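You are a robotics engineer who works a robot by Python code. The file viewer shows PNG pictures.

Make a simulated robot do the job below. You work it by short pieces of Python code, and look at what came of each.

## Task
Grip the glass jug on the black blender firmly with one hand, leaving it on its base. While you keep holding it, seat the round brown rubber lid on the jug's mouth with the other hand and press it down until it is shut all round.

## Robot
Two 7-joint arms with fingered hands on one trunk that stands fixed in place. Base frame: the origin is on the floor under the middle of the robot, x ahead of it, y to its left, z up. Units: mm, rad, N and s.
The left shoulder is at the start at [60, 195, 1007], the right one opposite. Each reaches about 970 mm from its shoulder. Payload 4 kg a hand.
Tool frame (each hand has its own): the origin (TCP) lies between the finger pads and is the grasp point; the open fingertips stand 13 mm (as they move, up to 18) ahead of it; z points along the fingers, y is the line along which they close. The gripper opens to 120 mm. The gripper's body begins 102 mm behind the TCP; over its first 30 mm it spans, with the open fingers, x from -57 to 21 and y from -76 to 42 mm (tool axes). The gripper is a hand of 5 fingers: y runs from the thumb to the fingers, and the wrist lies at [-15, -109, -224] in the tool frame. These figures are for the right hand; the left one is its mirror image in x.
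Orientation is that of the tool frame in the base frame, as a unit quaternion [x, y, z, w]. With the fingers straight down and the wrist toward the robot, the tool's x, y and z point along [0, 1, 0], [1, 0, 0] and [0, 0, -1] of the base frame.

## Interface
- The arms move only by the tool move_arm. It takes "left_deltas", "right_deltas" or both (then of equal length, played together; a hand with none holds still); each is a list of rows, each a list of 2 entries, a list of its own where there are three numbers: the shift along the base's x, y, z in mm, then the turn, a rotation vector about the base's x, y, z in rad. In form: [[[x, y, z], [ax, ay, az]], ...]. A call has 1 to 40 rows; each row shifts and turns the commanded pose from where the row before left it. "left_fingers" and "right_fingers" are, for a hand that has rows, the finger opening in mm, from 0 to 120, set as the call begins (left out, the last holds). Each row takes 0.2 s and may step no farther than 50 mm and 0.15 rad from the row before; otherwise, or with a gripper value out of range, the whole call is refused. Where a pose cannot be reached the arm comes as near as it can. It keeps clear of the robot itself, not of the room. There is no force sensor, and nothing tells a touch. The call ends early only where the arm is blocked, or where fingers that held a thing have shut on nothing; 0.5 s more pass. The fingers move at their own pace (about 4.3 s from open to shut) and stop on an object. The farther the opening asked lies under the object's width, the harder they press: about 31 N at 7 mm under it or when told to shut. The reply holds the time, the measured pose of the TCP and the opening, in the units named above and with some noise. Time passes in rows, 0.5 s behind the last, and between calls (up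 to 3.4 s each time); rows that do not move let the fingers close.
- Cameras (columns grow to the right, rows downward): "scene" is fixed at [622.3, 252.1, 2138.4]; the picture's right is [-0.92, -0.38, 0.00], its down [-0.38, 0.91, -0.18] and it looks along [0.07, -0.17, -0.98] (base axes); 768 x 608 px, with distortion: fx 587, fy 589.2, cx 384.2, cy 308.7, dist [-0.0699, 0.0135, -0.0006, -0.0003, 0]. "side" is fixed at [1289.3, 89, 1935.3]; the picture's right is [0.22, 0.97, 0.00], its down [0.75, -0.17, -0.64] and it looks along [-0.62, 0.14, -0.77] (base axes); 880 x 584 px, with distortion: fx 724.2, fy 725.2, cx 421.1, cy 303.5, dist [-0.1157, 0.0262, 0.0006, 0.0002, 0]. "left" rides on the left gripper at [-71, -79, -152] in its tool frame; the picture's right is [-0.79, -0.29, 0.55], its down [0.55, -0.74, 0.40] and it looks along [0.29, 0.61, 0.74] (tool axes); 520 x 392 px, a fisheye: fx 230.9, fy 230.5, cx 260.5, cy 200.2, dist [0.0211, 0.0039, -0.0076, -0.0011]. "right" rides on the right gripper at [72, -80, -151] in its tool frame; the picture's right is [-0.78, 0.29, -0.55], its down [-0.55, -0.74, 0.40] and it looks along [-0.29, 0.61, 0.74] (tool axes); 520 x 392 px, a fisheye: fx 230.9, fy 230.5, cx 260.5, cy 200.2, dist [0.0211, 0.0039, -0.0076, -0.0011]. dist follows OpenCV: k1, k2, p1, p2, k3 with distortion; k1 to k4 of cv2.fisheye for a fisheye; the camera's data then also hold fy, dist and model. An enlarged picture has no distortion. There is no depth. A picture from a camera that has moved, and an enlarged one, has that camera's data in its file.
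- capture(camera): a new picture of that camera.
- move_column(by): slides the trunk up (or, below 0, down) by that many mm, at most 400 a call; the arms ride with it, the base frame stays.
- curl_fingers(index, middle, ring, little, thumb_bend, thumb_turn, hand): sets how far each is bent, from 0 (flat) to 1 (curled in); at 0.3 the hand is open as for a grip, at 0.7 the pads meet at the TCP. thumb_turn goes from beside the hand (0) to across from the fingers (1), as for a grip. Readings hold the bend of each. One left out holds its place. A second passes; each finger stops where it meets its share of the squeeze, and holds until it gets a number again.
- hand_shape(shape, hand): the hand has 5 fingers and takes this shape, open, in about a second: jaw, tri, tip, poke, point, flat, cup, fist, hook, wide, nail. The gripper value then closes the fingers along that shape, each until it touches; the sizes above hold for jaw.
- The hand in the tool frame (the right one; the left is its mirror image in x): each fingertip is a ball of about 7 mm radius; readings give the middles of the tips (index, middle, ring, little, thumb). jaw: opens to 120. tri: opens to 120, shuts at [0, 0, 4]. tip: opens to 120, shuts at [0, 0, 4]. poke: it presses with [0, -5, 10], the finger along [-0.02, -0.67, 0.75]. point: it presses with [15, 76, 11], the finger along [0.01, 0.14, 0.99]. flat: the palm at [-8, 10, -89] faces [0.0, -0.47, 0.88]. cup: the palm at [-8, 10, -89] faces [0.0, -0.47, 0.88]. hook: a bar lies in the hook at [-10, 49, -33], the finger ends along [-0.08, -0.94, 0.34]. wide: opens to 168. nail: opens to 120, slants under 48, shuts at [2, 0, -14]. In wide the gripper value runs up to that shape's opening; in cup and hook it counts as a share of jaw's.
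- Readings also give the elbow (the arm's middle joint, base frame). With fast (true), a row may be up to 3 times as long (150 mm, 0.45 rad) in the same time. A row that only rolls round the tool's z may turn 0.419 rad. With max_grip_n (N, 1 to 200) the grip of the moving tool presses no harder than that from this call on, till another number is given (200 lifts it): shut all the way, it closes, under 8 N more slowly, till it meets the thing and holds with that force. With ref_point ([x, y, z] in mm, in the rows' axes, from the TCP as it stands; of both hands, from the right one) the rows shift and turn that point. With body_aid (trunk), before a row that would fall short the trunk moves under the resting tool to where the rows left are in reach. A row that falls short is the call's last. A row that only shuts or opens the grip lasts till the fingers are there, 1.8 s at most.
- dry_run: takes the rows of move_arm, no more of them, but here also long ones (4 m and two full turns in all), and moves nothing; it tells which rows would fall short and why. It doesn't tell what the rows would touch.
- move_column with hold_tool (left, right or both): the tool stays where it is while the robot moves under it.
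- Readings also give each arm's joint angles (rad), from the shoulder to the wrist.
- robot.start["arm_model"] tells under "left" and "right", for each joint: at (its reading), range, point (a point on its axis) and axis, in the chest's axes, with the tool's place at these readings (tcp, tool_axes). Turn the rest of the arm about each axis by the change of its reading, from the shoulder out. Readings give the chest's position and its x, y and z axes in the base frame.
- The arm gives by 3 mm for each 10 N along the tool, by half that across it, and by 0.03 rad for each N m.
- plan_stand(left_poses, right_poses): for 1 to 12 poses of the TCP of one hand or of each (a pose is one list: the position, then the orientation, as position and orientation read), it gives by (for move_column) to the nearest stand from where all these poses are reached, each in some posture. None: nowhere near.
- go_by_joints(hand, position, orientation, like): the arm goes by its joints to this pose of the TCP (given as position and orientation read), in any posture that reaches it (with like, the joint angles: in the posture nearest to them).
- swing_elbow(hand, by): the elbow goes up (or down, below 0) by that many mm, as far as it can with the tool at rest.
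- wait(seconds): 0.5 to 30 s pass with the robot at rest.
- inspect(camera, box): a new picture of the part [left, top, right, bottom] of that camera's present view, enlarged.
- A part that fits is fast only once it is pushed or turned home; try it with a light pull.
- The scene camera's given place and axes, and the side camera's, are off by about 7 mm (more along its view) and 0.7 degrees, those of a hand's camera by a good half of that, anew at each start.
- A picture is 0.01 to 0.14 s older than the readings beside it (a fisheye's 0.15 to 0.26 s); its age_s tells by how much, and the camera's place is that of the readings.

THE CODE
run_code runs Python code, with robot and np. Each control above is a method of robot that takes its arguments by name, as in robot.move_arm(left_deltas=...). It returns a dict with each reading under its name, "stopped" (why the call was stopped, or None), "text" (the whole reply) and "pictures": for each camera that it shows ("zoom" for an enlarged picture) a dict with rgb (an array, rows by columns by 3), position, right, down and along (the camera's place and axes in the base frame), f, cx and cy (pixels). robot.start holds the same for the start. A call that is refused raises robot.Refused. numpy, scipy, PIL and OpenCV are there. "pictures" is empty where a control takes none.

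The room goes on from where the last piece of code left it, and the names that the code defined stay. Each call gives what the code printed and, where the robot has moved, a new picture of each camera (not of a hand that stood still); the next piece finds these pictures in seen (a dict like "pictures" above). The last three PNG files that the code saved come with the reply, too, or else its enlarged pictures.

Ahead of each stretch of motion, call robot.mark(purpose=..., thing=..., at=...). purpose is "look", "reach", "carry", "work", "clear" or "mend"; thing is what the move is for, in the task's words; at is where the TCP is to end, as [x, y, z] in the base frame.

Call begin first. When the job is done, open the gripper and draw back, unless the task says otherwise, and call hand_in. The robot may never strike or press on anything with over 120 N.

Request:
begin()

```text
The code runs in /workdir/runs/start0.
clock: 0.0
left_position: [396.7, 286.2, 1373.8]
left_orientation: [0.707, 0.707, 0.0, 0.0]
left_grip_width: 119.6
left_shape: jaw
left_bend: [0.3, 0.3, 0.3, 0.3, 0.3, 0.97]
left_fingertips: [[-7.0, 67.2, 5.2], [11.7, 66.6, 4.3], [27.7, 67.8, 0.1], [42.7, 69.5, -18.8], [-0.2, -66.8, 1.7]]
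left_joint angles: [-0.031, -0.192, 0.442, 1.225, -0.469, 1.604, 0.232]
left_elbow: [27.2, 303.0, 1341.7]
right_position: [401.3, -98.5, 1453.3]
right_orientation: [0.708, 0.707, 0.001, 0.0]
right_grip_width: 119.6
right_shape: jaw
right_bend: [0.3, 0.3, 0.3, 0.3, 0.3, 0.97]
right_fingertips: [[5.8, 67.5, 5.5], [-11.6, 66.6, 4.6], [-27.0, 68.4, -0.2], [-43.6, 69.2, -18.2], [-0.7, -67.3, 2.0]]
right_joint angles: [-0.867, 0.316, 0.328, 0.632, -0.942, 2.011, 0.55]
right_elbow: [144.3, -195.4, 1351.4]
trunk travel left (down, up): [-429.0, 161.0]
chest position: [1.5, -0.1, 1006.7]
chest axes: [[1.0, 0.0, -0.0007], [0.0, 1.0, -0.0005], [0.0007, 0.0005, 1.0]]
at 0 s; pictures: scene, right, left, side
```

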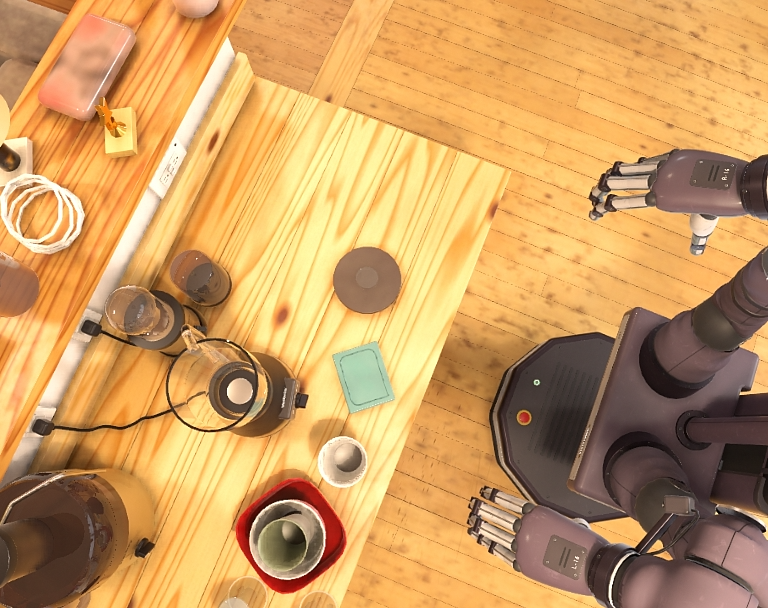

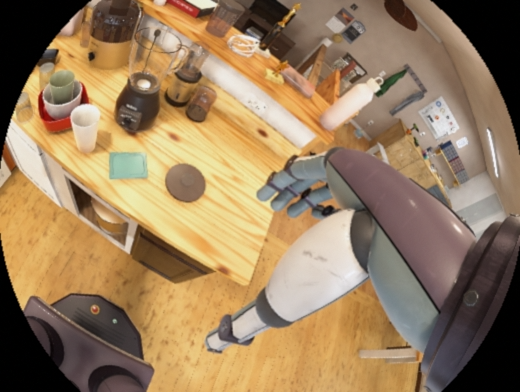

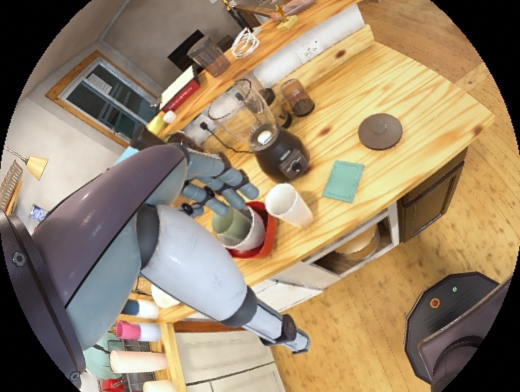

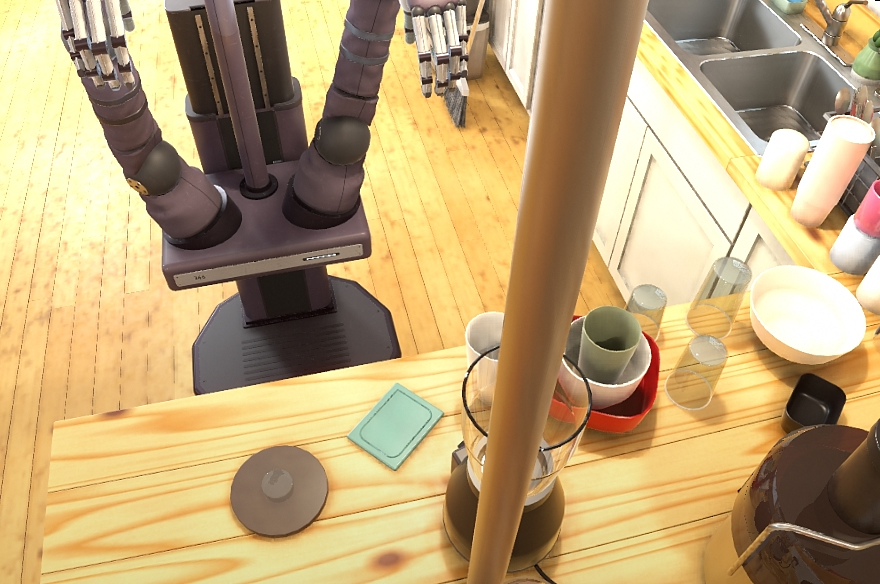

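```python
import numpy as np, cv2, json
from PIL import Image
S=robot.start
print(S.keys())
print(json.dumps(S['arm_model']))
for k,p in S['pictures'].items():
    print(k,{a:b for a,b in p.items() if a!='rgb'})
Z={}
Z['s_jug']=robot.inspect(camera='scene',box=[140,300,320,460])['pictures']['zoom']
Z['s_lid']=robot.inspect(camera='scene',box=[315,230,420,330])['pictures']['zoom']
Z['d_jug']=robot.inspect(camera='side',box=[410,320,630,584])['pictures']['zoom']
for k,p in Z.items():
    print(k,p['rgb'].shape,{a:b for a,b in p.items() if a!='rgb'})
```

```text
dict_keys(['stopped', 'text', 'clock', 'left_position', 'left_orientation', 'left_grip_width', 'left_shape', 'left_bend', 'left_fingertips', 'left_joint angles', 'left_elbow', 'right_position', 'right_orientation', 'right_grip_width', 'right_shape', 'right_bend', 'right_fingertips', 'right_joint angles', 'right_elbow', 'trunk travel left (down, up)', 'chest position', 'chest axes', 'pictures', 'arm_model'])
{"left": {"at": [-0.03124, -0.19129, 0.44209, 1.22452, -0.46949, 1.60308, 0.23283], "range": [[-2.25147, 2.25147], [-1.46608, 2.05949], [-2.56563, 2.56563], [0.03491, 2.56563], [-2.86234, 2.86234], [-2.00713, 2.00713], [-3.00197, 3.00197]], "point": [[59.4, 137.2, -155.7], [59.3, 194.1, 0.4], [39.1, 230.2, 97.7], [25.0, 300.6, 336.6], [92.7, 291.3, 434.4], [286.7, 298.9, 590.5], [328.8, 298.9, 534.6]], "axis": [[-0.0007, 0.3424, 0.9396], [0.0314, 0.9391, -0.3422], [0.1907, -0.3418, -0.9202], [0.4482, 0.8643, -0.2281], [-0.7568, 0.231, -0.6115], [0.1845, 0.9729, 0.1393], [-0.6023, -0.0001, 0.7983]], "slides": [false, false, false, false, false, false, false], "tcp": [395.4, 283.9, 366.9], "tool_axes": [[0.0003, 1.0, 0.0004], [1.0, -0.0003, 0.0006], [0.0006, 0.0004, -1.0]]}, "right": {"at": [-0.86708, 0.3159, 0.32882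, 0.63181, -0.94335, 2.00992, 0.54926], "range": [[-2.25147, 2.25147], [-1.46608, 2.05949], [-2.56563, 2.56563], [0.03491, 2.56563], [-2.86234, 2.86234], [-2.00713, 2.00713], [-3.00197, 3.00197]], "point": [[59.4, -138.1, -155.9], [59.3, -195.1, 0.2], [80.4, -206.1, 103.2], [142.5, -196.3, 344.6], [177.5, -173.8, 456.4], [291.1, -115.6, 670.4], [333.3, -115.6, 614.5]], "axis": [[0.0007, 0.3434, -0.9392], [-0.7626, 0.6077, 0.2216], [0.2003, -0.1039, 0.9742], [-0.9204, 0.3209, 0.2235], [0.36, 0.4721, 0.8047], [-0.4167, 0.8531, -0.314], [0.6025, 0.0005, -0.7982]], "slides": [false, false, false, false, false, false, false], "tcp": [399.9, -100.5, 446.8], "tool_axes": [[0.0, 1.0, 0.0006], [1.0, 0.0, 0.0008], [0.0008, 0.0006, -1.0]]}}
scene {'position': array([ 622.3,  252.1, 2138.4]), 'right': array([-0.9234, -0.3838,  0.    ]), 'down': array([-0.3772,  0.9075, -0.1846]), 'along': array([ 0.0709, -0.1705, -0.9828]), 'f': 587.0, 'cx': 384.2, 'cy': 308.7, 'fy': 589.2, 'dist': array([-0.0699,  0.0135, -0.0006, -0.0003,  0.    ]), 'model': 'radial', 'age_s': 0.032}
right {'position': array([ 321.4,  -26.3, 1603.3]), 'right': array([ 0.2919, -0.7844,  0.5473]), 'down': array([-0.735 , -0.5501, -0.3965]), 'along': array([ 0.6121, -0.2865, -0.7372]), 'f': 230.9, 'cx': 260.5, 'cy': 200.2, 'fy': 230.5, 'dist': array([ 0.0211,  0.0039, -0.0076, -0.0011]), 'model': 'fisheye', 'age_s': 0.179}
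left {'position': array([ 317.5,  214.3, 1526.2]), 'right': array([-0.2915, -0.7844, -0.5474]), 'down': array([-0.7354,  0.5498, -0.396 ]), 'along': array([ 0.6116,  0.2871, -0.7372]), 'f': 230.9, 'cx': 260.5, 'cy': 200.2, 'fy': 230.5, 'dist': array([ 0.0211,  0.0039, -0.0076, -0.0011]), 'model': 'fisheye', 'age_s': 0.165}
side {'position': array([1289.3,   89. , 1935.3]), 'right': array([0.2224, 0.975 , 0.    ]), 'down': array([ 0.7493, -0.1709, -0.6398]), 'along': array([-0.6238,  0.1423, -0.7685]), 'f': 724.2, 'cx': 421.1, 'cy': 303.5, 'fy': 725.2, 'dist': array([-0.1157,  0.0262,  0.0006,  0.0002,  0.    ]), 'model': 'radial', 'age_s': 0.054}
s_jug (608, 768, 3) {'position': array([ 622.3,  252.1, 2138.4]), 'right': array([-0.9234, -0.3838,  0.    ]), 'down': array([-0.3772,  0.9075, -0.1846]), 'along': array([ 0.0709, -0.1705, -0.9828]), 'f': 2203.0, 'cx': 970.2, 'cy': 32.5, 'age_s': 0.032}
s_lid (608, 768, 3) {'position': array([ 622.3,  252.1, 2138.4]), 'right': array([-0.9234, -0.3838,  0.    ]), 'down': array([-0.3772,  0.9075, -0.1846]), 'along': array([ 0.0709, -0.1705, -0.9828]), 'f': 3574.6, 'cx': 485.7, 'cy': 478.5, 'age_s': 0.032}
d_jug (580, 880, 3) {'position': array([1289.3,   89. , 1935.3]), 'right': array([0.2224, 0.975 , 0.    ]), 'down': array([ 0.7493, -0.1709, -0.6398]), 'along': array([-0.6238,  0.1423, -0.7685]), 'f': 1550.5, 'cx': 222.4, 'cy': -35.4, 'age_s': 0.054}
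at 0 s; pictures: 002_zoom.png, 003_zoom.png, 004_zoom.png
```

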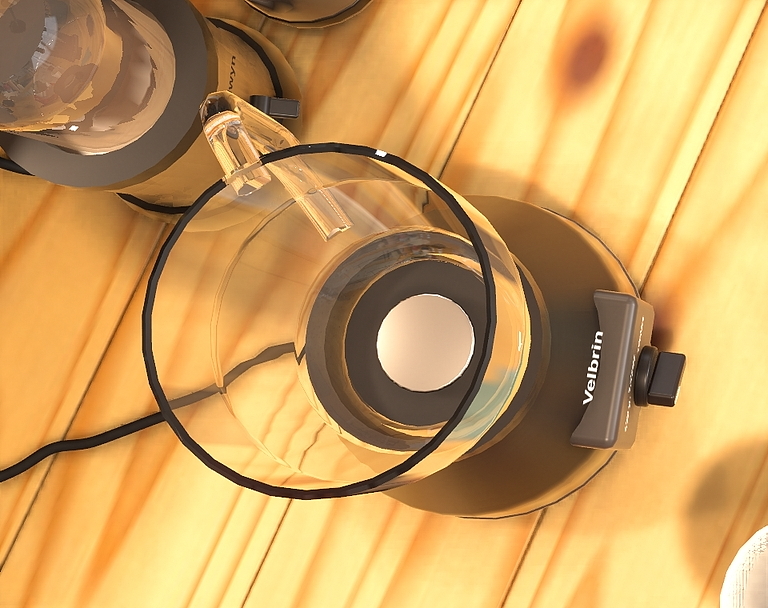

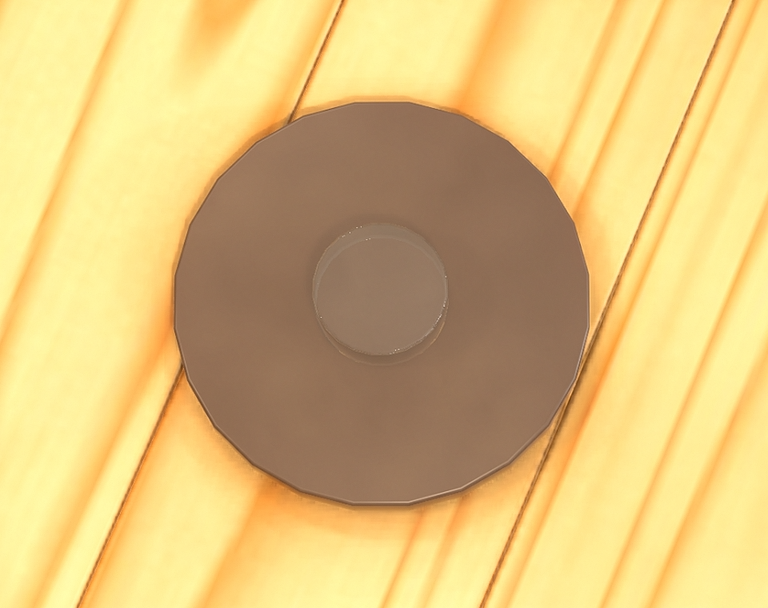

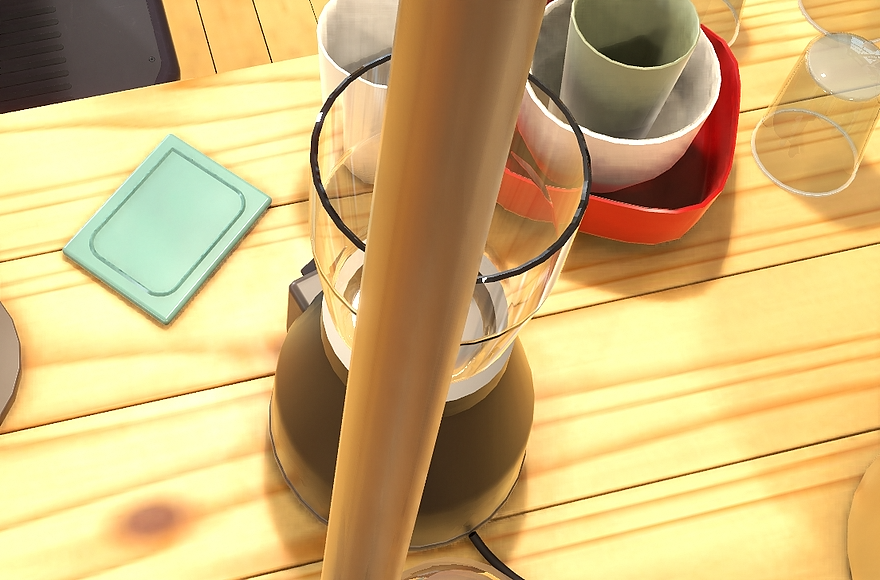

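```python
Z['d_lid']=robot.inspect(camera='side',box=[215,435,345,545])['pictures']['zoom']
Z['r_jug']=robot.inspect(camera='right',box=[90,15,230,145])['pictures']['zoom']
Z['l_jug']=robot.inspect(camera='left',box=[195,65,325,195])['pictures']['zoom']
for k,p in Z.items():
    print(k,p['rgb'].shape,{a:b for a,b in p.items() if a!='rgb'})
```

```text
s_jug (608, 768, 3) {'position': array([ 622.3,  252.1, 2138.4]), 'right': array([-0.9234, -0.3838,  0.    ]), 'down': array([-0.3772,  0.9075, -0.1846]), 'along': array([ 0.0709, -0.1705, -0.9828]), 'f': 2203.0, 'cx': 970.2, 'cy': 32.5, 'age_s': 0.032}
s_lid (608, 768, 3) {'position': array([ 622.3,  252.1, 2138.4]), 'right': array([-0.9234, -0.3838,  0.    ]), 'down': array([-0.3772,  0.9075, -0.1846]), 'along': array([ 0.0709, -0.1705, -0.9828]), 'f': 3574.6, 'cx': 485.7, 'cy': 478.5, 'age_s': 0.032}
d_jug (580, 880, 3) {'position': array([1289.3,   89. , 1935.3]), 'right': array([0.2224, 0.975 , 0.    ]), 'down': array([ 0.7493, -0.1709, -0.6398]), 'along': array([-0.6238,  0.1423, -0.7685]), 'f': 1550.5, 'cx': 222.4, 'cy': -35.4, 'age_s': 0.054}
d_lid (580, 880, 3) {'position': array([1289.3,   89. , 1935.3]), 'right': array([0.2224, 0.975 , 0.    ]), 'down': array([ 0.7493, -0.1709, -0.6398]), 'along': array([-0.6238,  0.1423, -0.7685]), 'f': 3668.9, 'cx': 1167.5, 'cy': -668.4, 'age_s': 0.054}
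r_jug (520, 520, 3) {'position': array([ 321.4,  -26.3, 1603.3]), 'right': array([ 0.2919, -0.7844,  0.5473]), 'down': array([-0.735 , -0.5501, -0.3965]), 'along': array([ 0.6121, -0.2865, -0.7372]), 'f': 467.1, 'cx': 583.1, 'cy': 634.5, 'age_s': 0.179}
l_jug (520, 520, 3) {'position': array([ 317.5,  214.3, 1526.2]), 'right': array([-0.2915, -0.7844, -0.5474]), 'down': array([-0.7354,  0.5498, -0.396 ]), 'along': array([ 0.6116,  0.2871, -0.7372]), 'f': 793.3, 'cx': 262.0, 'cy': 537.8, 'age_s': 0.165}
at 0 s; pictures: 005_zoom.png, 006_zoom.png, 007_zoom.png
```

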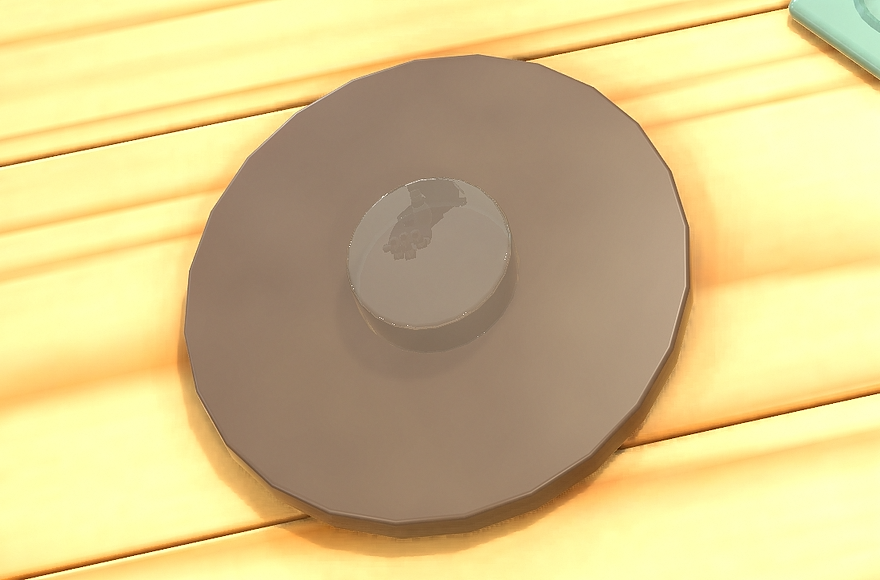

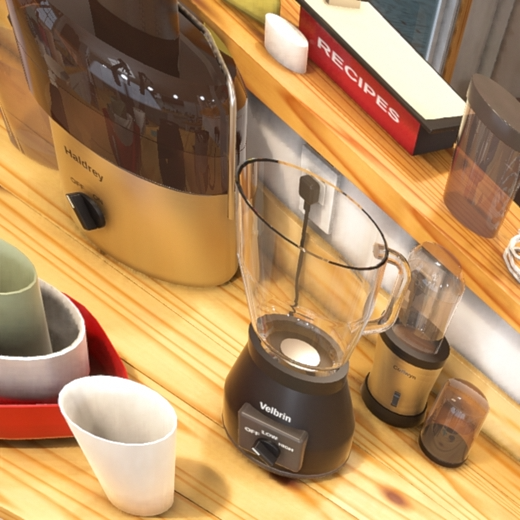

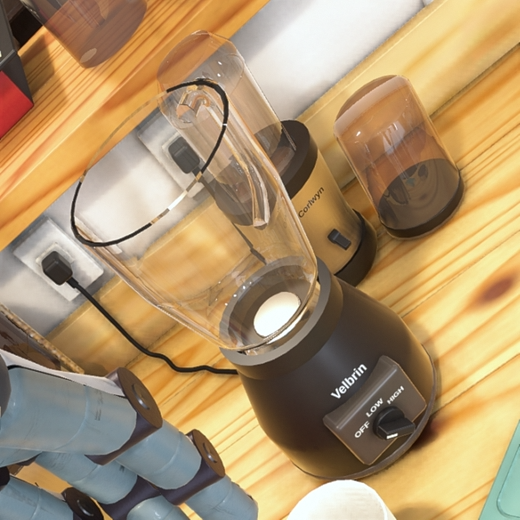

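```python
Z['r_lid']=robot.inspect(camera='right',box=[155,155,215,210])['pictures']['zoom']
Z['l_lid']=robot.inspect(camera='left',box=[350,105,410,160])['pictures']['zoom']
Z['s_all']=robot.inspect(camera='scene',box=[0,230,440,608])['pictures']['zoom']
```

```text
at 0 s; pictures: 008_zoom.png, 009_zoom.png, 010_zoom.png
```

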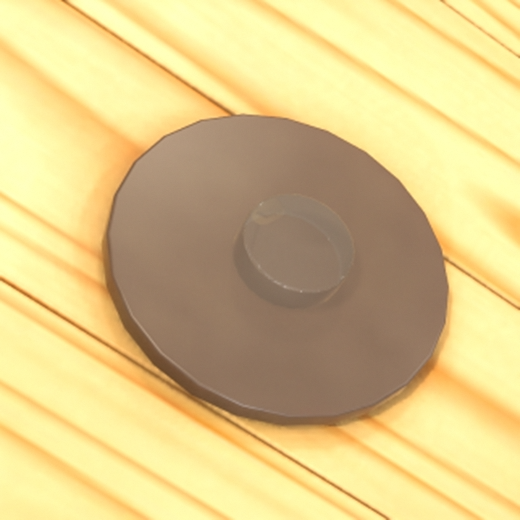

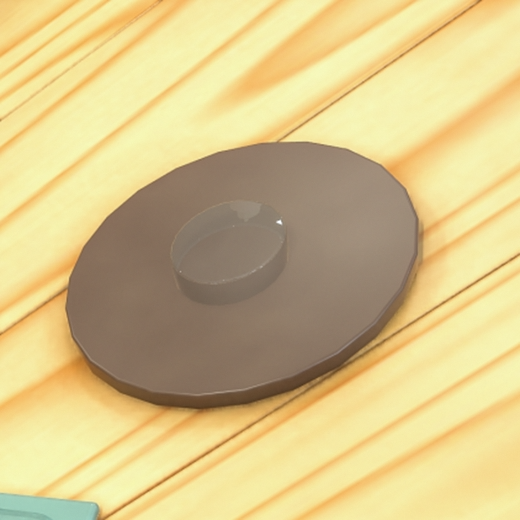

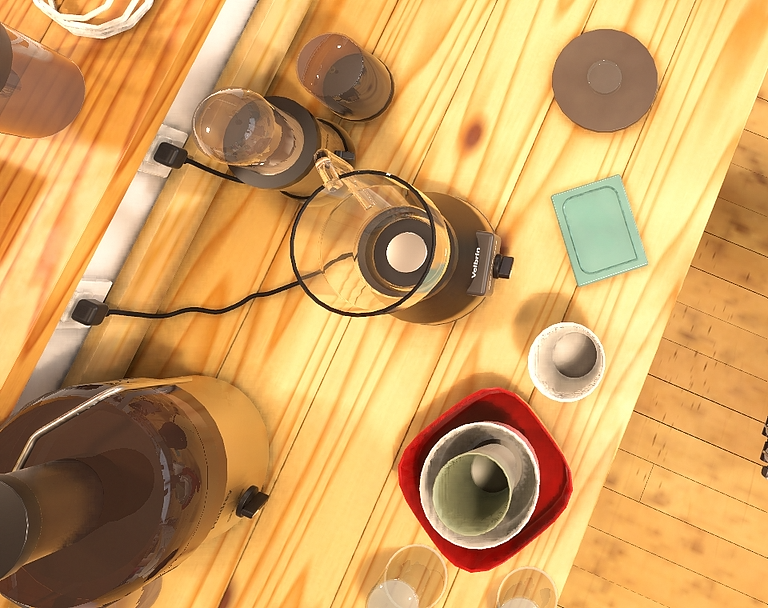

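```python
from scipy.spatial.transform import Rotation as R
from scipy.optimize import least_squares
P0=S['pictures']
def Rm(p): return np.array([p['right'],p['down'],p['along']],float)
def Km(p): return np.array([[p['f'],0,p['cx']],[0,p.get('fy',p['f']),p['cy']],[0,0,1.]])
def ray(p,uv):
    uv=np.array(uv,float).reshape(-1,1,2)
    m=p.get('model')
    if m=='fisheye': n=cv2.fisheye.undistortPoints(uv,Km(p),np.array(p['dist'],float))
    elif m=='radial': n=cv2.undistortPoints(uv,Km(p),np.array(p['dist'],float))
    else: n=cv2.undistortPoints(uv,Km(p),None)
    n=n.reshape(-1,2); d=np.c_[n,np.ones(len(n))]@Rm(p)
    return d/np.linalg.norm(d,axis=1,keepdims=True)
def proj(p,X):
    X=np.array(X,float).reshape(-1,3); c=(X-np.array(p['position']))@Rm(p).T
    m=p.get('model')
    if m=='fisheye':
        r=np.hypot(c[:,0],c[:,1]); th=np.arctan2(r,c[:,2]); k=p['dist']
        td=th*(1+k[0]*th**2+k[1]*th**4+k[2]*th**6+k[3]*th**8)
        return np.c_[p['f']*td*c[:,0]/r+p['cx'],p['fy']*td*c[:,1]/r+p['cy']]
    d=np.array(p['dist'],float) if m=='radial' else np.zeros(5)
    return cv2.projectPoints(c,np.zeros(3),np.zeros(3),Km(p),d)[0].reshape(-1,2)
def tri(obs):
    A=np.zeros((3,3));b=np.zeros(3);L=[]
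    for p,uv in obs:
        d=ray(p,uv)[0];o=np.array(p['position']);M=np.eye(3)-np.outer(d,d);A+=M;b+=M@o;L.append((M,o))
    X=np.linalg.solve(A,b)
    return X.round(1),[round(float(np.linalg.norm(M@(X-o))),1) for M,o in L]
def onz(p,uv,z):
    d=ray(p,uv);o=np.array(p['position']);t=(z-o[2])/d[:,2]
    return o+d*t[:,None]
print('knob top',tri([(Z['s_lid'],(380,288)),(Z['d_lid'],(429,253)),(Z['r_lid'],(298,243)),(Z['l_lid'],(228,242))]))
print(' fixed',tri([(Z['s_lid'],(380,288)),(Z['d_lid'],(429,253))]))
print(' hands',tri([(Z['r_lid'],(298,243)),(Z['l_lid'],(228,242))]))
print('rim',tri([(Z['s_jug'],(319,321)),(Z['d_jug'],(451,165)),(Z['r_jug'],(312,214)),(Z['l_jug'],(150,163))]))
print(' fixed',tri([(Z['s_jug'],(319,321)),(Z['d_jug'],(451,165))]))
print(' hands',tri([(Z['r_jug'],(312,214)),(Z['l_jug'],(150,163))]))
print('hub',tri([(Z['s_jug'],(425,342)),(Z['r_jug'],(300,352)),(Z['l_jug'],(277,314))]))
print('dial',tri([(Z['s_jug'],(675,380)),(Z['r_jug'],(263,455)),(Z['l_jug'],(400,430))]))
print('counter corner',tri([(P0['scene'],(511,171)),(P0['side'],(54,421)),(P0['left'],(494,118)),(P0['right'],(250,284))]))
print('teal corners',tri([(Z['s_all'],(551,194)),(Z['d_jug'],(166,323))]),tri([(Z['s_all'],(648,263)),(Z['d_jug'],(171,135))]))
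print('white cup top',tri([(Z['s_all'],(566,362)),(Z['r_jug'],(118,411)),(P0['left'],(281,199))]))
print('green cup top',tri([(Z['s_all'],(472,492)),(P0['side'],(611,329)),(P0['right'],(61,77))]))
print('grinder top',tri([(Z['s_all'],(222,122)),(Z['r_jug'],(437,258)),(Z['l_jug'],(195,52))]))
```

```text
knob top (array([769.9, -13. , 936.1]), [8.6, 3.3, 3.9, 9.7])
 fixed (array([769. , -11.3, 926.4]), [4.9, 4.9])
 hands (array([748.5, -11. , 966.7]), [2.3, 2.3])
rim (array([ 885.5,  303. , 1251. ]), [5.1, 5.7, 8.6, 11.5])
 fixed (array([ 885.1,  306.2, 1238.6]), [1.2, 1.2])
 hands (array([ 840.8,  286.1, 1277. ]), [1.7, 1.7])
hub (array([ 879.6,  301.6, 1082.7]), [4.9, 4.2, 6.9])
dial (array([776.5, 273.9, 980.4]), [5.8, 3.7, 7.3])
counter corner (array([ 565.5, -374.4,  902.1]), [10.3, 5.0, 3.0, 3.1])
teal corners (array([774.6, 166.9, 905.9]), [2.3, 2.3]) (array([617.3, 202.6, 907.6]), [1.9, 1.9])
white cup top (array([ 660.8,  346.9, 1063.2]), [4.1, 6.4, 7.5])
green cup top (array([ 702.5,  519.1, 1079.5]), [2.4, 4.4, 6.4])
grinder top (array([1081.6,  241.7, 1207.5]), [10.8, 7.8, 16.0])
at 0 s; pictures: none, as the robot has not moved
```

```python
def tips(r,h):
    return R.from_quat(r[h+'_orientation']).apply(np.array(r[h+'_fingertips']))+np.array(r[h+'_position'])
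def draw(p,pts=None,name=None,sc=1,curves=None,img=None):
    im=np.ascontiguousarray(p['rgb']).copy()
    if sc!=1: im=cv2.resize(im,None,fx=sc,fy=sc,interpolation=cv2.INTER_CUBIC)
    if pts is not None:
        for i,u in enumerate(proj(p,pts)):
            u=(u+.5)*sc-.5
            cv2.circle(im,(int(round(u[0])),int(round(u[1]))),3,(0,255,0),-1)
            cv2.putText(im,str(i),(int(u[0])+4,int(u[1])-4),0,0.45,(0,0,255),1)
    for c in curves or []:
        u=(proj(p,c)+.5)*sc-.5
        cv2.polylines(im,[np.round(u*16).astype(np.int32)],False,(0,255,255),1,cv2.LINE_AA,4)
    if name: Image.fromarray(im).save(name)
    return im
Z['s_rh']=robot.inspect(camera='scene',box=[570,140,680,240])['pictures']['zoom']
Z['s_lh']=robot.inspect(camera='scene',box=[450,470,560,580])['pictures']['zoom']
Z['d_rh']=robot.inspect(camera='side',box=[40,0,170,105])['pictures']['zoom']
Z['d_lh']=robot.inspect(camera='side',box=[375,0,505,110])['pictures']['zoom']
a=np.hstack([draw(Z['s_rh'],tips(S,'right')),draw(Z['s_lh'],tips(S,'left'))]);Image.fromarray(a).save('a.png')
a=np.hstack([draw(Z['d_rh'],tips(S,'right')),draw(Z['d_lh'],tips(S,'left'))]);Image.fromarray(a).save('b.png')
a=np.hstack([draw(P0['right'],tips(S,'right'),sc=2),draw(P0['left'],tips(S,'left'),sc=2)]);Image.fromarray(a).save('c.png')
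```

```text
at 0 s; pictures: a.png, b.png
```

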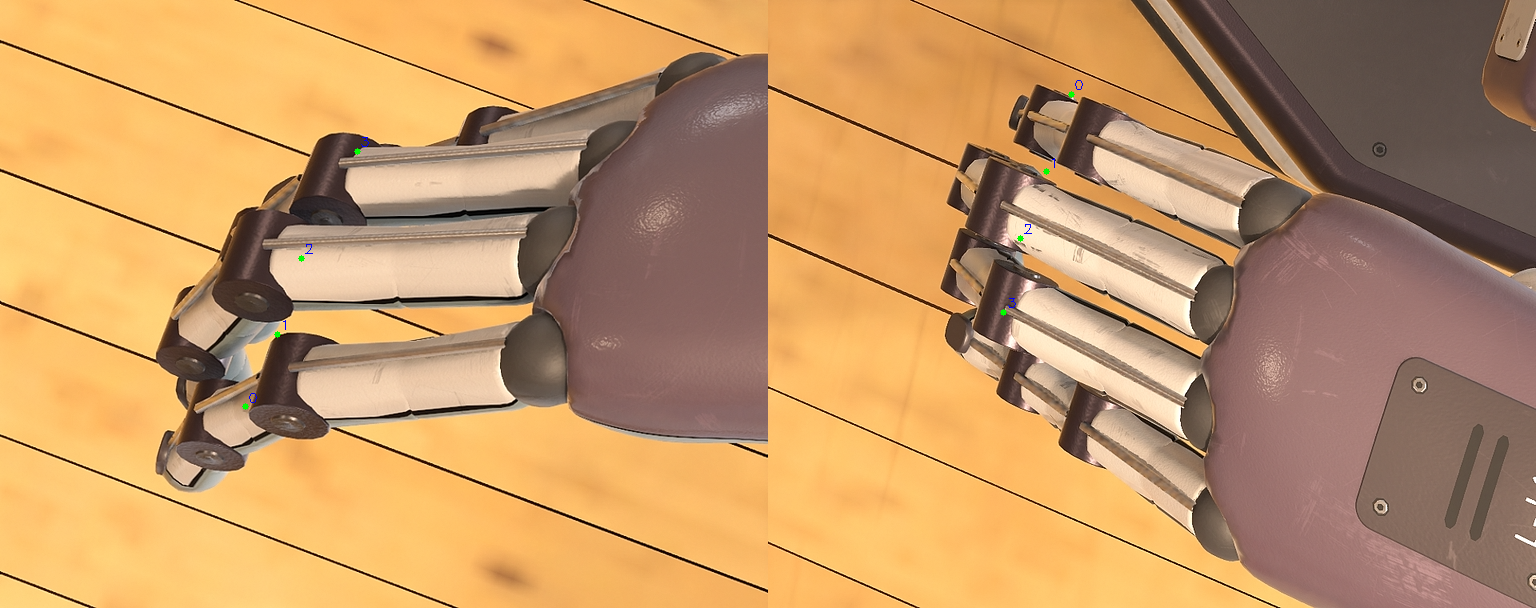

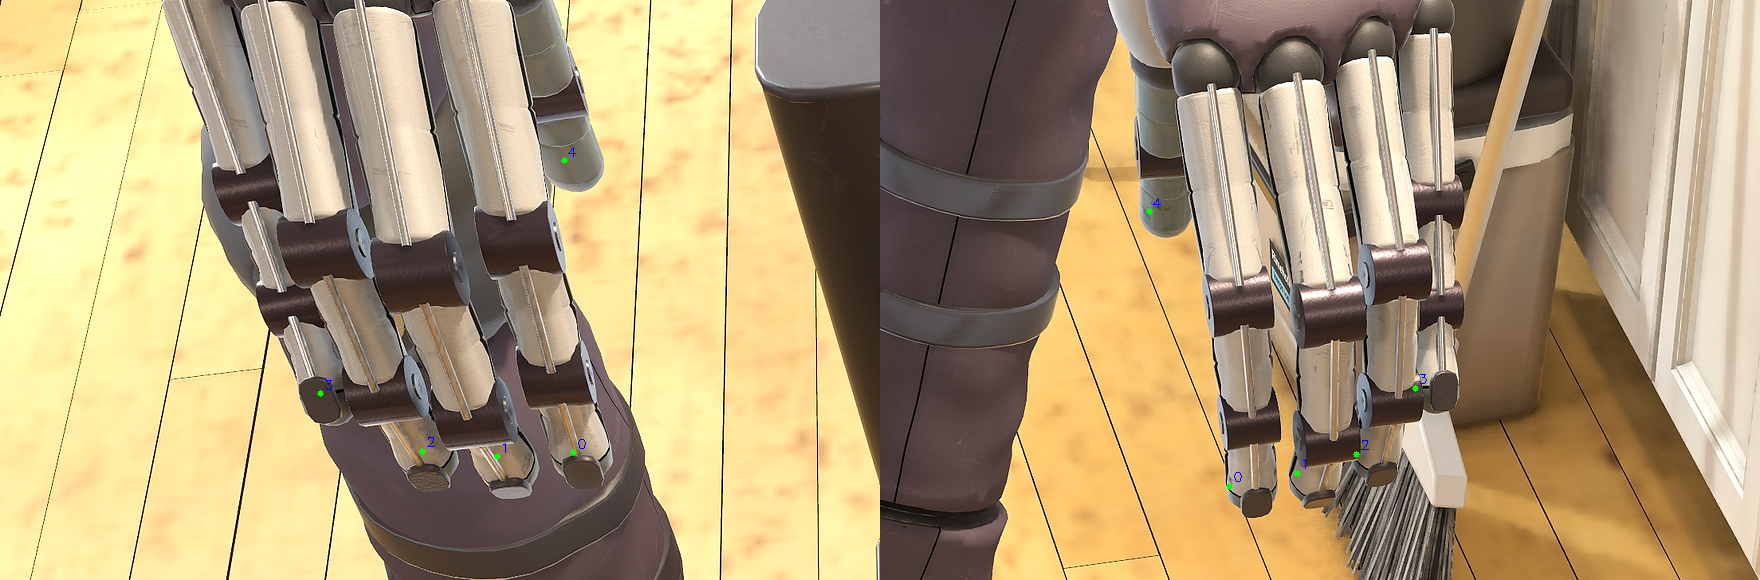

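```python
Z['r_f']=robot.inspect(camera='right',box=[245,150,345,235])['pictures']['zoom']
Z['r_t']=robot.inspect(camera='right',box=[190,305,260,370])['pictures']['zoom']
Z['l_f']=robot.inspect(camera='left',box=[175,150,275,235])['pictures']['zoom']
Z['l_t']=robot.inspect(camera='left',box=[260,305,330,370])['pictures']['zoom']
a=np.vstack([np.hstack([draw(Z['r_f'],tips(S,'right')[:4]),draw(Z['r_t'],tips(S,'right')[4:])]),np.hstack([draw(Z['l_f'],tips(S,'left')[:4]),draw(Z['l_t'],tips(S,'left')[4:])])]);Image.fromarray(a).save('a.png')
Z['s_w']=robot.inspect(camera='scene',box=[250,140,540,430])['pictures']['zoom']
Z['d_w']=robot.inspect(camera='side',box=[30,330,470,584])['pictures']['zoom']
Z['r_w']=robot.inspect(camera='right',box=[90,110,270,295])['pictures']['zoom']
Z['l_w']=robot.inspect(camera='left',box=[305,80,450,220])['pictures']['zoom']
```

```text
at 0 s; pictures: a.png
```

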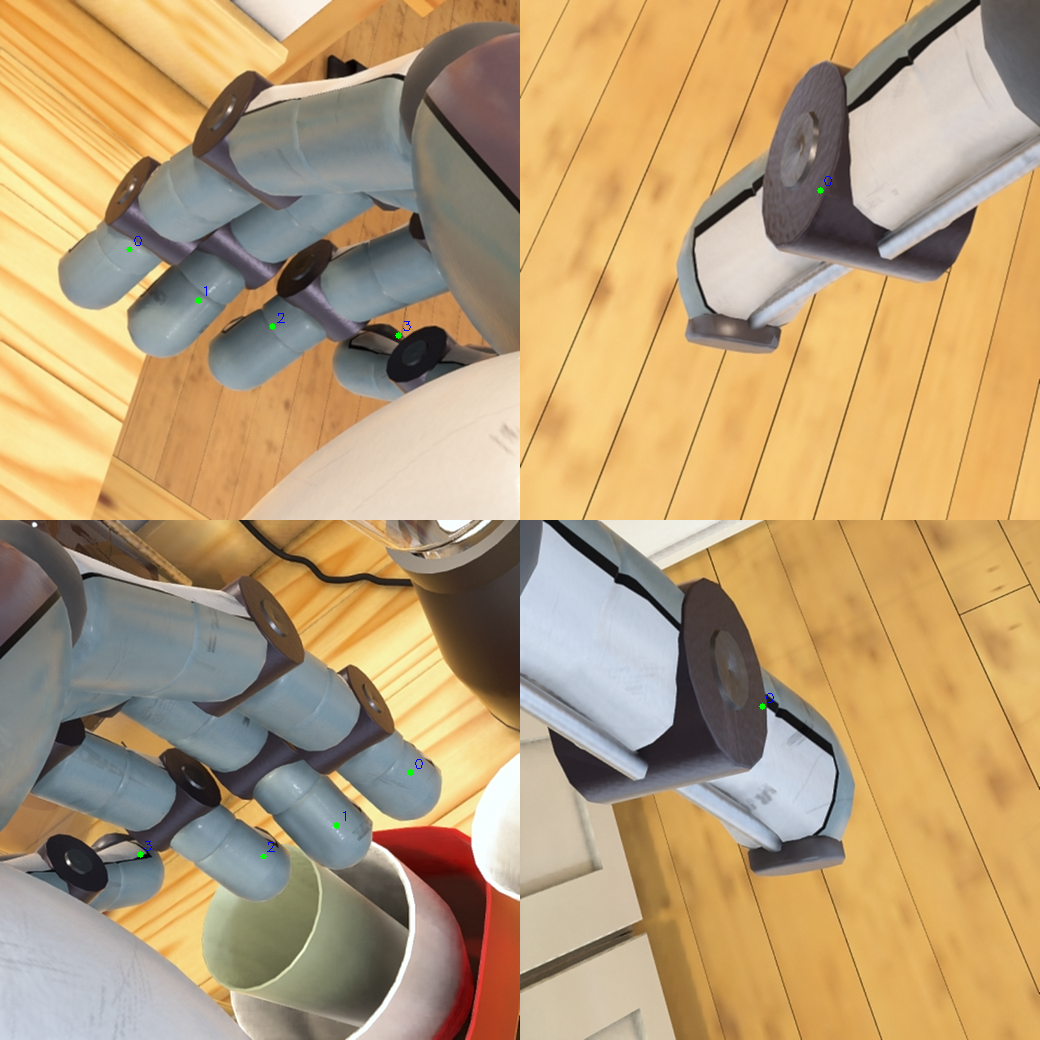

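```python
def zoom_at(cam,X,half,P=None):
    p=(P or P0)[cam]; u=proj(p,X)[0]; H,W=p['rgb'].shape[:2]
    b=[max(0,u[0]-half),max(0,u[1]-half),min(W,u[0]+half),min(H,u[1]+half)]
    return robot.inspect(camera=cam,box=[int(v) for v in b])['pictures']['zoom']
def crop(p,X,n=480):
    u=proj(p,X)[0];H,W=p['rgb'].shape[:2]
    x0=int(np.clip(u[0]-n/2,0,W-n));y0=int(np.clip(u[1]-n/2,0,H-n))
    q=dict(p);q['rgb']=p['rgb'][y0:y0+n,x0:x0+n];q['cx']=p['cx']-x0;q['cy']=p['cy']-y0
    return q
cams=['scene','side','right','left']
LM={}
for nm,X in [('teal',[696,185,907]),('corner',[565,-374,902])]:
    LM[nm]={c:crop(zoom_at(c,X,50 if c in('scene','side') else 30),X) for c in cams}
    ims=[LM[nm][c]['rgb'] for c in cams]
    Image.fromarray(np.vstack([np.hstack(ims[:2]),np.hstack(ims[2:])])).save(nm+'.png')
X,e=tri([(P0['scene'],(523,417)),(P0['right'],(95,310)),(P0['left'],(435,302))]);print(X,e)
LM['es']={c:crop(zoom_at(c,X,50 if c in('scene','side') else 30),X) for c in ['scene','right','left']}
Image.fromarray(np.hstack([LM['es'][c]['rgb'] for c in ['scene','right','left']])).save('es.png')
```

```text
[215.9  71.5 258.3] [7.2, 6.9, 8.7]
at 0 s; pictures: teal.png, corner.png, es.png
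```

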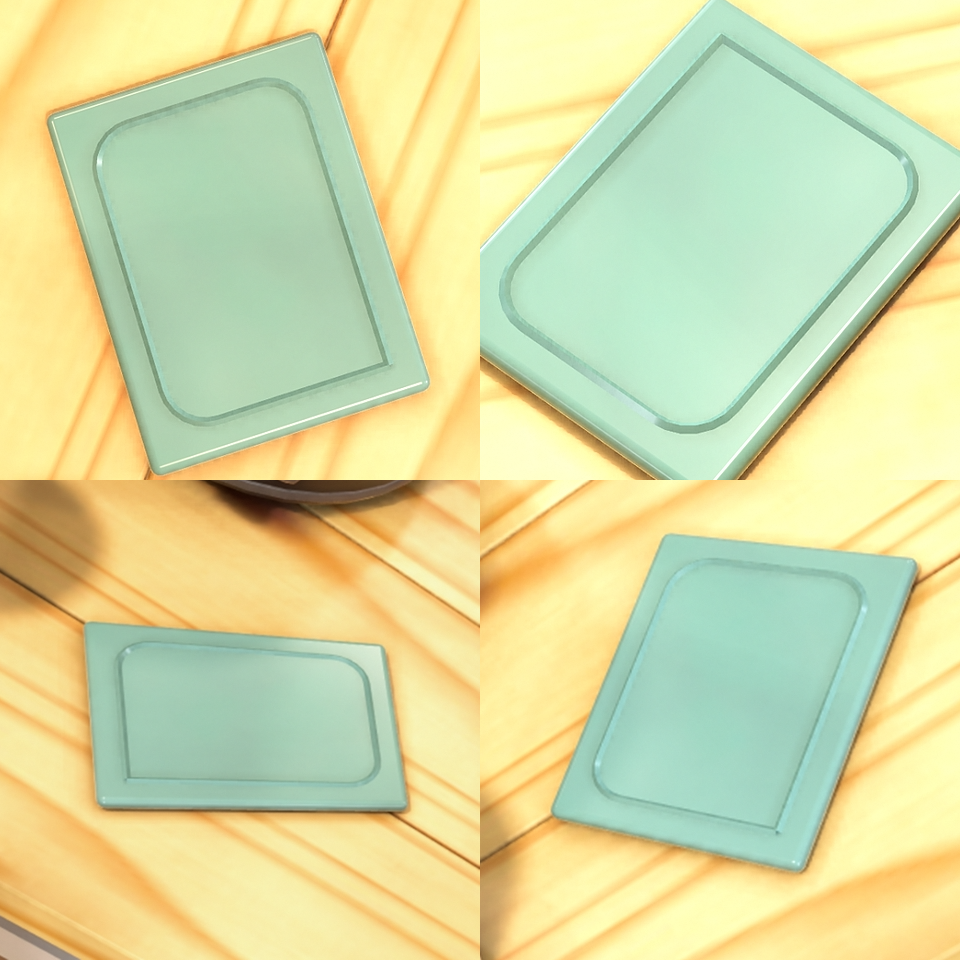

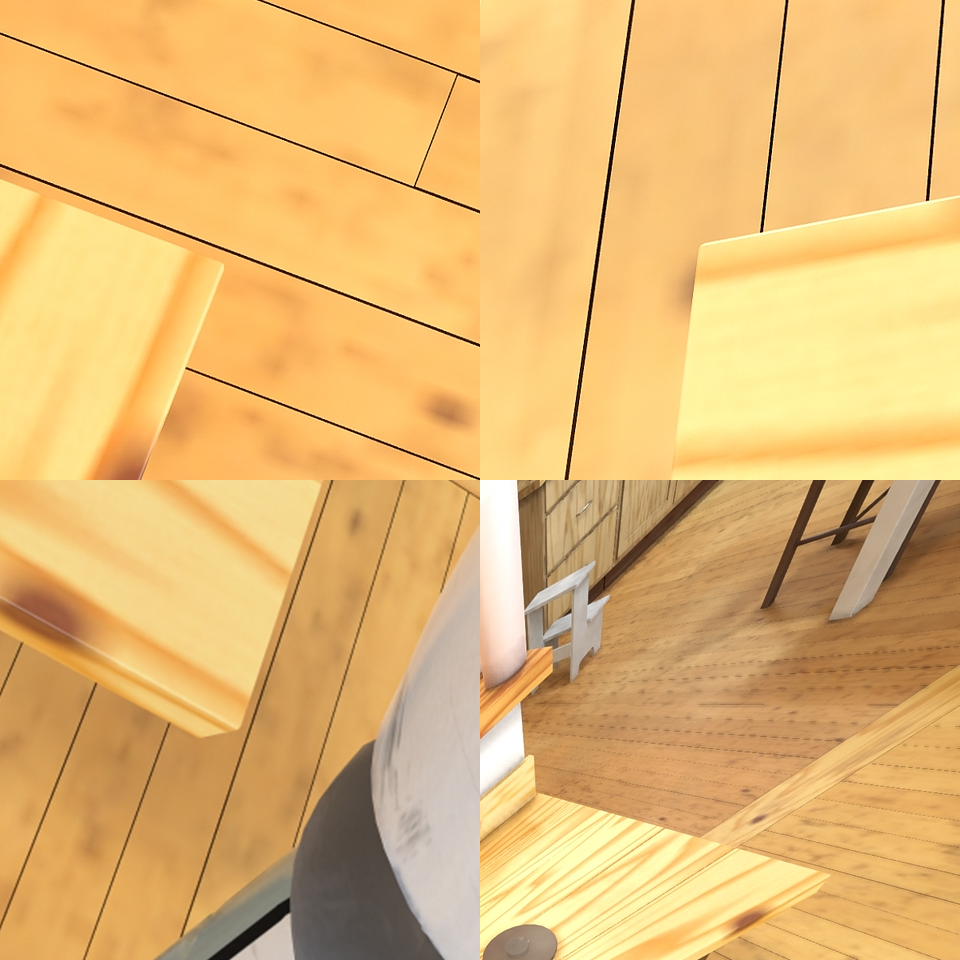

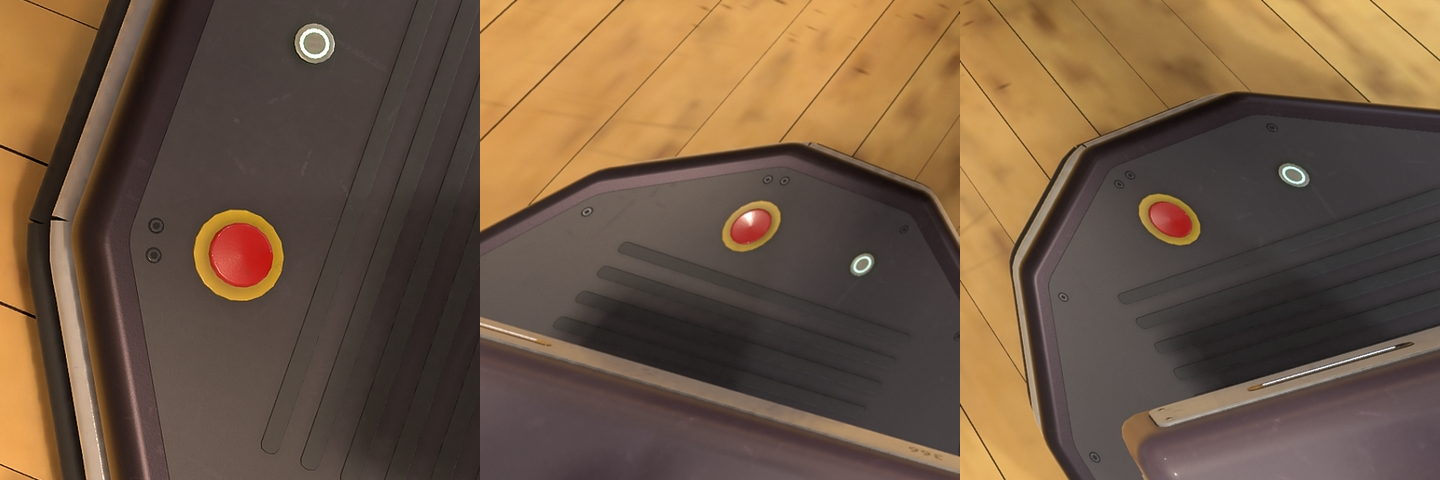

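```python
T,C,E=LM['teal'],LM['corner'],LM['es']
pts={
'groove':[('scene',T['scene'],(388,363)),('side',T['side'],(241,37)),('right',T['right'],(127,299)),('left',T['left'],(298,352))],
't2':[('scene',T['scene'],(47,112)),('right',T['right'],(384,166)),('left',T['left'],(185,54)),('side',Z['d_jug'],(166,320))],
'corner':[('scene',C['scene'],(224,263)),('side',C['side'],(220,243)),('right',C['right'],(241,249)),('left',C['left'],(351,394))],
'es':[('scene',E['scene'],(239,255)),('right',E['right'],(271.5,226)),('left',E['left'],(209,219.5))],
'pw':[('scene',E['scene'],(314,43)),('right',E['right'],(382,264.5)),('left',E['left'],(334,175))],
'knob':[('scene',Z['s_lid'],(380,288)),('side',Z['d_lid'],(429,253)),('right',Z['r_lid'],(298,243)),('left',Z['l_lid'],(228,242))],
'hub':[('scene',Z['s_jug'],(425,342)),('right',Z['r_jug'],(300,352)),('left',Z['l_jug'],(277,314))],
}
tr,tl=tips(S,'right'),tips(S,'left')
known=[('side',Z['d_rh'],(580,458),tr[0]),('side',Z['d_rh'],(509,467),tr[1]),('side',Z['d_rh'],(430,461),tr[2]),('side',Z['d_rh'],(578,164),tr[4]),
('side',Z['d_lh'],(1251-880,489),tl[0]),('side',Z['d_lh'],(1315-880,480),tl[1]),('side',Z['d_lh'],(1375-880,460),tl[2]),('side',Z['d_lh'],(1165-880,213),tl[4]),
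('scene',Z['s_rh'],(194,460),tr[0]),
('right',Z['r_f'],(94,274),tr[0]),('right',Z['r_f'],(163,322),tr[1]),('right',Z['r_f'],(243,355),tr[2]),('right',Z['r_t'],(738-520,270),tr[4]),
('left',Z['l_f'],(406,785-520),tl[0]),('left',Z['l_f'],(337,835-520),tl[1]),('left',Z['l_f'],(256,867-520),tl[2]),('left',Z['l_t'],(793-520,790-520),tl[4])]
circ={
'rim':([885,305,1240,68],[('scene',Z['s_jug'],[(330,147),(380,153),(430,180),(470,228),(488,290),(484,350),(456,418),(400,472),(350,490),(300,495),(250,485),(200,456),(165,408),(147,340),(151,290),(180,226),(222,183),(280,154)]),
 ('side',Z['d_jug'],[(385,58),(350,78),(320,118),(314,160),(328,208),(360,245),(490,279),(540,259),(574,224),(587,180),(578,132),(555,98),(532,78)]),
 ('right',Z['r_jug'],[(238,178),(243,163),(262,159),(262,220),(300,249),(340,265),(372,267),(386,255),(378,228)]),
 ('left',Z['l_jug'],[(73,215),(80,239),(102,244),(140,231),(200,178),(220,140),(226,108),(217,86),(198,80),(170,89)])]),
'lid':([769,-11,915,70],[('scene',Z['s_lid'],[(356,102),(409,102),(461,116),(508,142),(546,179),(574,224),(589,275),(589,328),(575,379),(548,425),(510,463),(463,489),(410,502),(356,502),(303,488),(255,461),(217,423),(189,377),(175,326),(175,274),(189,223),(217,177),(255,140),(303,115)]),
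 ('side',Z['d_lid'],[(476,55),(538,62),(594,86),(639,122),(671,170),(688,226),(688,287),(671,348),(637,406),(588,456),(528,494),(463,516),(395,521),(331,511),(273,484),(228,443),(198,391),(185,332),(190,271),(212,210),(249,156),(297,110),(353,77),(414,59)]),
 ('right',Z['r_lid'],[(243,114),(200,120),(162,136),(133,163),(114,198),(108,240),(119,284),(143,329),(181,368),(228,397),(280,414),(331,416),(377,402),(414,374),(438,336),(449,291),(443,246),(424,204),(331,128)]),
 ('left',Z['l_lid'],[(309,142),(350,149),(384,165),(408,190),(418,223),(414,260),(393,298),(357,335),(308,366),(251,386),(194,394),(142,389),(102,370),(76,341),(66,307),(73,270),(96,234),(130,200),(172,173),(218,154),(264,143)])])}
def corr(p,c):
    q=dict(p);M=Rm(p)
    q['position']=np.array(p['position'])+c[:3]@M
    M2=R.from_rotvec(c[3:]).as_matrix().T@M
    q['right'],q['down'],q['along']=M2
    return q
def circle(c,n=73):
    a=np.linspace(0,2*np.pi,n);return np.c_[c[0]+c[3]*np.cos(a),c[1]+c[3]*np.sin(a),np.full(n,c[2])]
def perp(p,uv,X):
    d=ray(p,uv)[0];v=X-p['position'];return v-d*(v@d)
pn=list(pts);cn=list(circ)
x0=np.r_[np.zeros(24),np.concatenate([tri([(p,u) for _,p,u in pts[k]])[0] for k in pn]),np.concatenate([circ[k][0] for k in cn])]
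def unpack(x):
    cc={c:x[6*i:6*i+6]*np.array([1,1,1,1e-3,1e-3,1e-3]) for i,c in enumerate(cams)}
    X={k:x[24+3*i:27+3*i] for i,k in enumerate(pn)};o=24+3*len(pn)
    Cc={k:x[o+4*i:o+4*i+4] for i,k in enumerate(cn)}
    return cc,X,Cc
def res(x,v=False):
    cc,X,Cc=unpack(x);r=[]
    for c in cams:
        s=np.array([6,6,9,.009,.009,.009])*(1 if c in('scene','side') else .6)
        r.append(cc[c]/s)
    for k in pn:
        for c,p,u in pts[k]:
            e=perp(corr(p,cc[c]),u,X[k]);r.append(e/(1.5 if k in('corner','t2') else .7))
            if v:print(k,c,np.linalg.norm(e).round(1))
    for c,p,u,Xk in known:
        e=perp(corr(p,cc[c]),u,Xk);r.append(e/1.0)
        if v:print('tip',c,e.round(1))
    for k in cn:
        for c,p,u in circ[k][1]:
            W=onz(corr(p,cc[c]),u,Cc[k][2]);e=np.linalg.norm(W[:,:2]-Cc[k][:2],axis=1)-Cc[k][3];r.append(e/1.5)
            if v:print(k,c,e.round(1))
    return np.concatenate(r)
sol=least_squares(res,x0,diff_step=None,jac='3-point',loss='soft_l1',f_scale=2)
res(sol.x,True);CC,XX,CI=unpack(sol.x)
np.set_printoptions(suppress=True,precision=4,linewidth=160)
print(CC,XX,CI)
```

```text
groove scene 0.1
groove side 0.1
groove right 0.2
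groove left 0.2
t2 scene 1.2
t2 right 0.9
t2 left 1.0
t2 side 1.0
corner scene 0.3
corner side 0.5
corner right 0.9
corner left 0.6
es scene 0.3
es right 0.2
es left 0.2
pw scene 0.2
pw right 0.3
pw left 0.1
knob scene 0.1
knob side 0.3
knob right 0.7
knob left 0.3
hub scene 0.2
hub right 0.4
hub left 0.3
tip side [ 0.2  0.6 -0.5]
tip side [-0.3 -0.4  0.7]
tip side [-0.3  0.4  0.4]
tip side [ 0.3 -1.2 -0.1]
tip side [ 0.1 -0.7 -0.4]
tip side [-0.2  0.5  0.5]
tip side [-0.1  0.4  0.3]
tip side [ 0.3  0.3 -0.3]
tip scene [-0.4 -0.1  0.2]
tip right [ 0.1  0.4 -0. ]
tip right [-0.3 -0.3 -0.1]
tip right [ 0.5  0.8 -0. ]
tip right [ 0.3 -0.7  0.3]
tip left [ 0.  -1.3 -0.5]
tip left [-0.1  0.4  0.1]
tip left [-0.2 -0.2 -0.3]
tip left [0.9 0.5 0.3]
rim scene [-0.4  0.4  0.2 -0.2 -1.1 -1.4 -0.2  0.9  0.1  0.1  0.3  0.5 -0.4 -0.6
 -0.4 -0.5 -0.5 -0.4]
rim side [-0.1 -0.1 -0.  -0.5  0.   0.1  0.3 -0.  -0.  -0.1  0.2  0.1  0.2]
rim right [-1.7  0.1  0.3  0.3  1.9  0.1 -0.5 -0.1  0.3]
rim left [-0.5  0.5 -0.5  0.   1.9 -0.4 -1.   0.1  1.8  1.4]
lid scene [-0.1 -0.2 -0.4 -0.4 -0.4  0.   0.4  0.5  0.6  0.7  0.8  0.5  0.  -0.2
 -0.5 -0.6 -0.8 -0.3 -0.   0.3  0.6  0.6  0.7  0.1]
lid side [-0.4  0.4  0.4  0.5  0.4  0.3  0.2  0.1  0.1  0.1  0.3  0.3  0.1  0.3
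  0.4  0.4  0.3  0.3  0.1  0.1 -0.   0.5  0.7  0.2]
lid right [-0.4 -0.1  0.4  0.1  0.1  0.1 -0.9 -0.8 -0.7 -0.3  0.5  0.9  0.2 -0.8
 -1.3 -0.2  0.7  1.7  1.7]
lid left [-0.4  0.1  0.4  0.4 -0.2 -0.2 -0.8 -1.  -0.9 -1.  -0.3  0.5  0.3  0.1
  0.3 -0.1 -1.6 -1.7 -1.7 -1.3 -0.4]
{'scene': array([  8.2551,  -3.7515, -12.5049,   0.0085,  -0.004 ,   0.0028]), 'side': array([-3.8486, -3.6831,  6.6614, -0.0003, -0.0016,  0.0009]), 'right': array([ 6.9527, -4.9225,  6.7494, -0.0011,  0.0016, -0.0019]), 'left': array([-2.2908, -2.8407,  9.492 , -0.0024,  0.007 , -0.0043])} {'groove': array([634.8904, 192.41  , 925.0475]), 't2': array([775.5417, 158.674 , 924.7345]), 'corner': array([ 568.1291, -376.4679,  915.7425]), 'es': array([221.3185,  63.7166, 271.7234]), 'pw': array([222.045 , -55.3501, 273.5032]), 'knob': array([770.5897, -17.874 , 944.7388]), 'hub': array([ 885.1505,  296.0496, 1080.2873])} {'rim': array([ 884.8585,  295.5921, 1256.2273,   70.0742]), 'lid': array([770.6224, -17.7695, 928.5313,  73.227 ])}
at 0 s; pictures: none, as the robot has not moved
```

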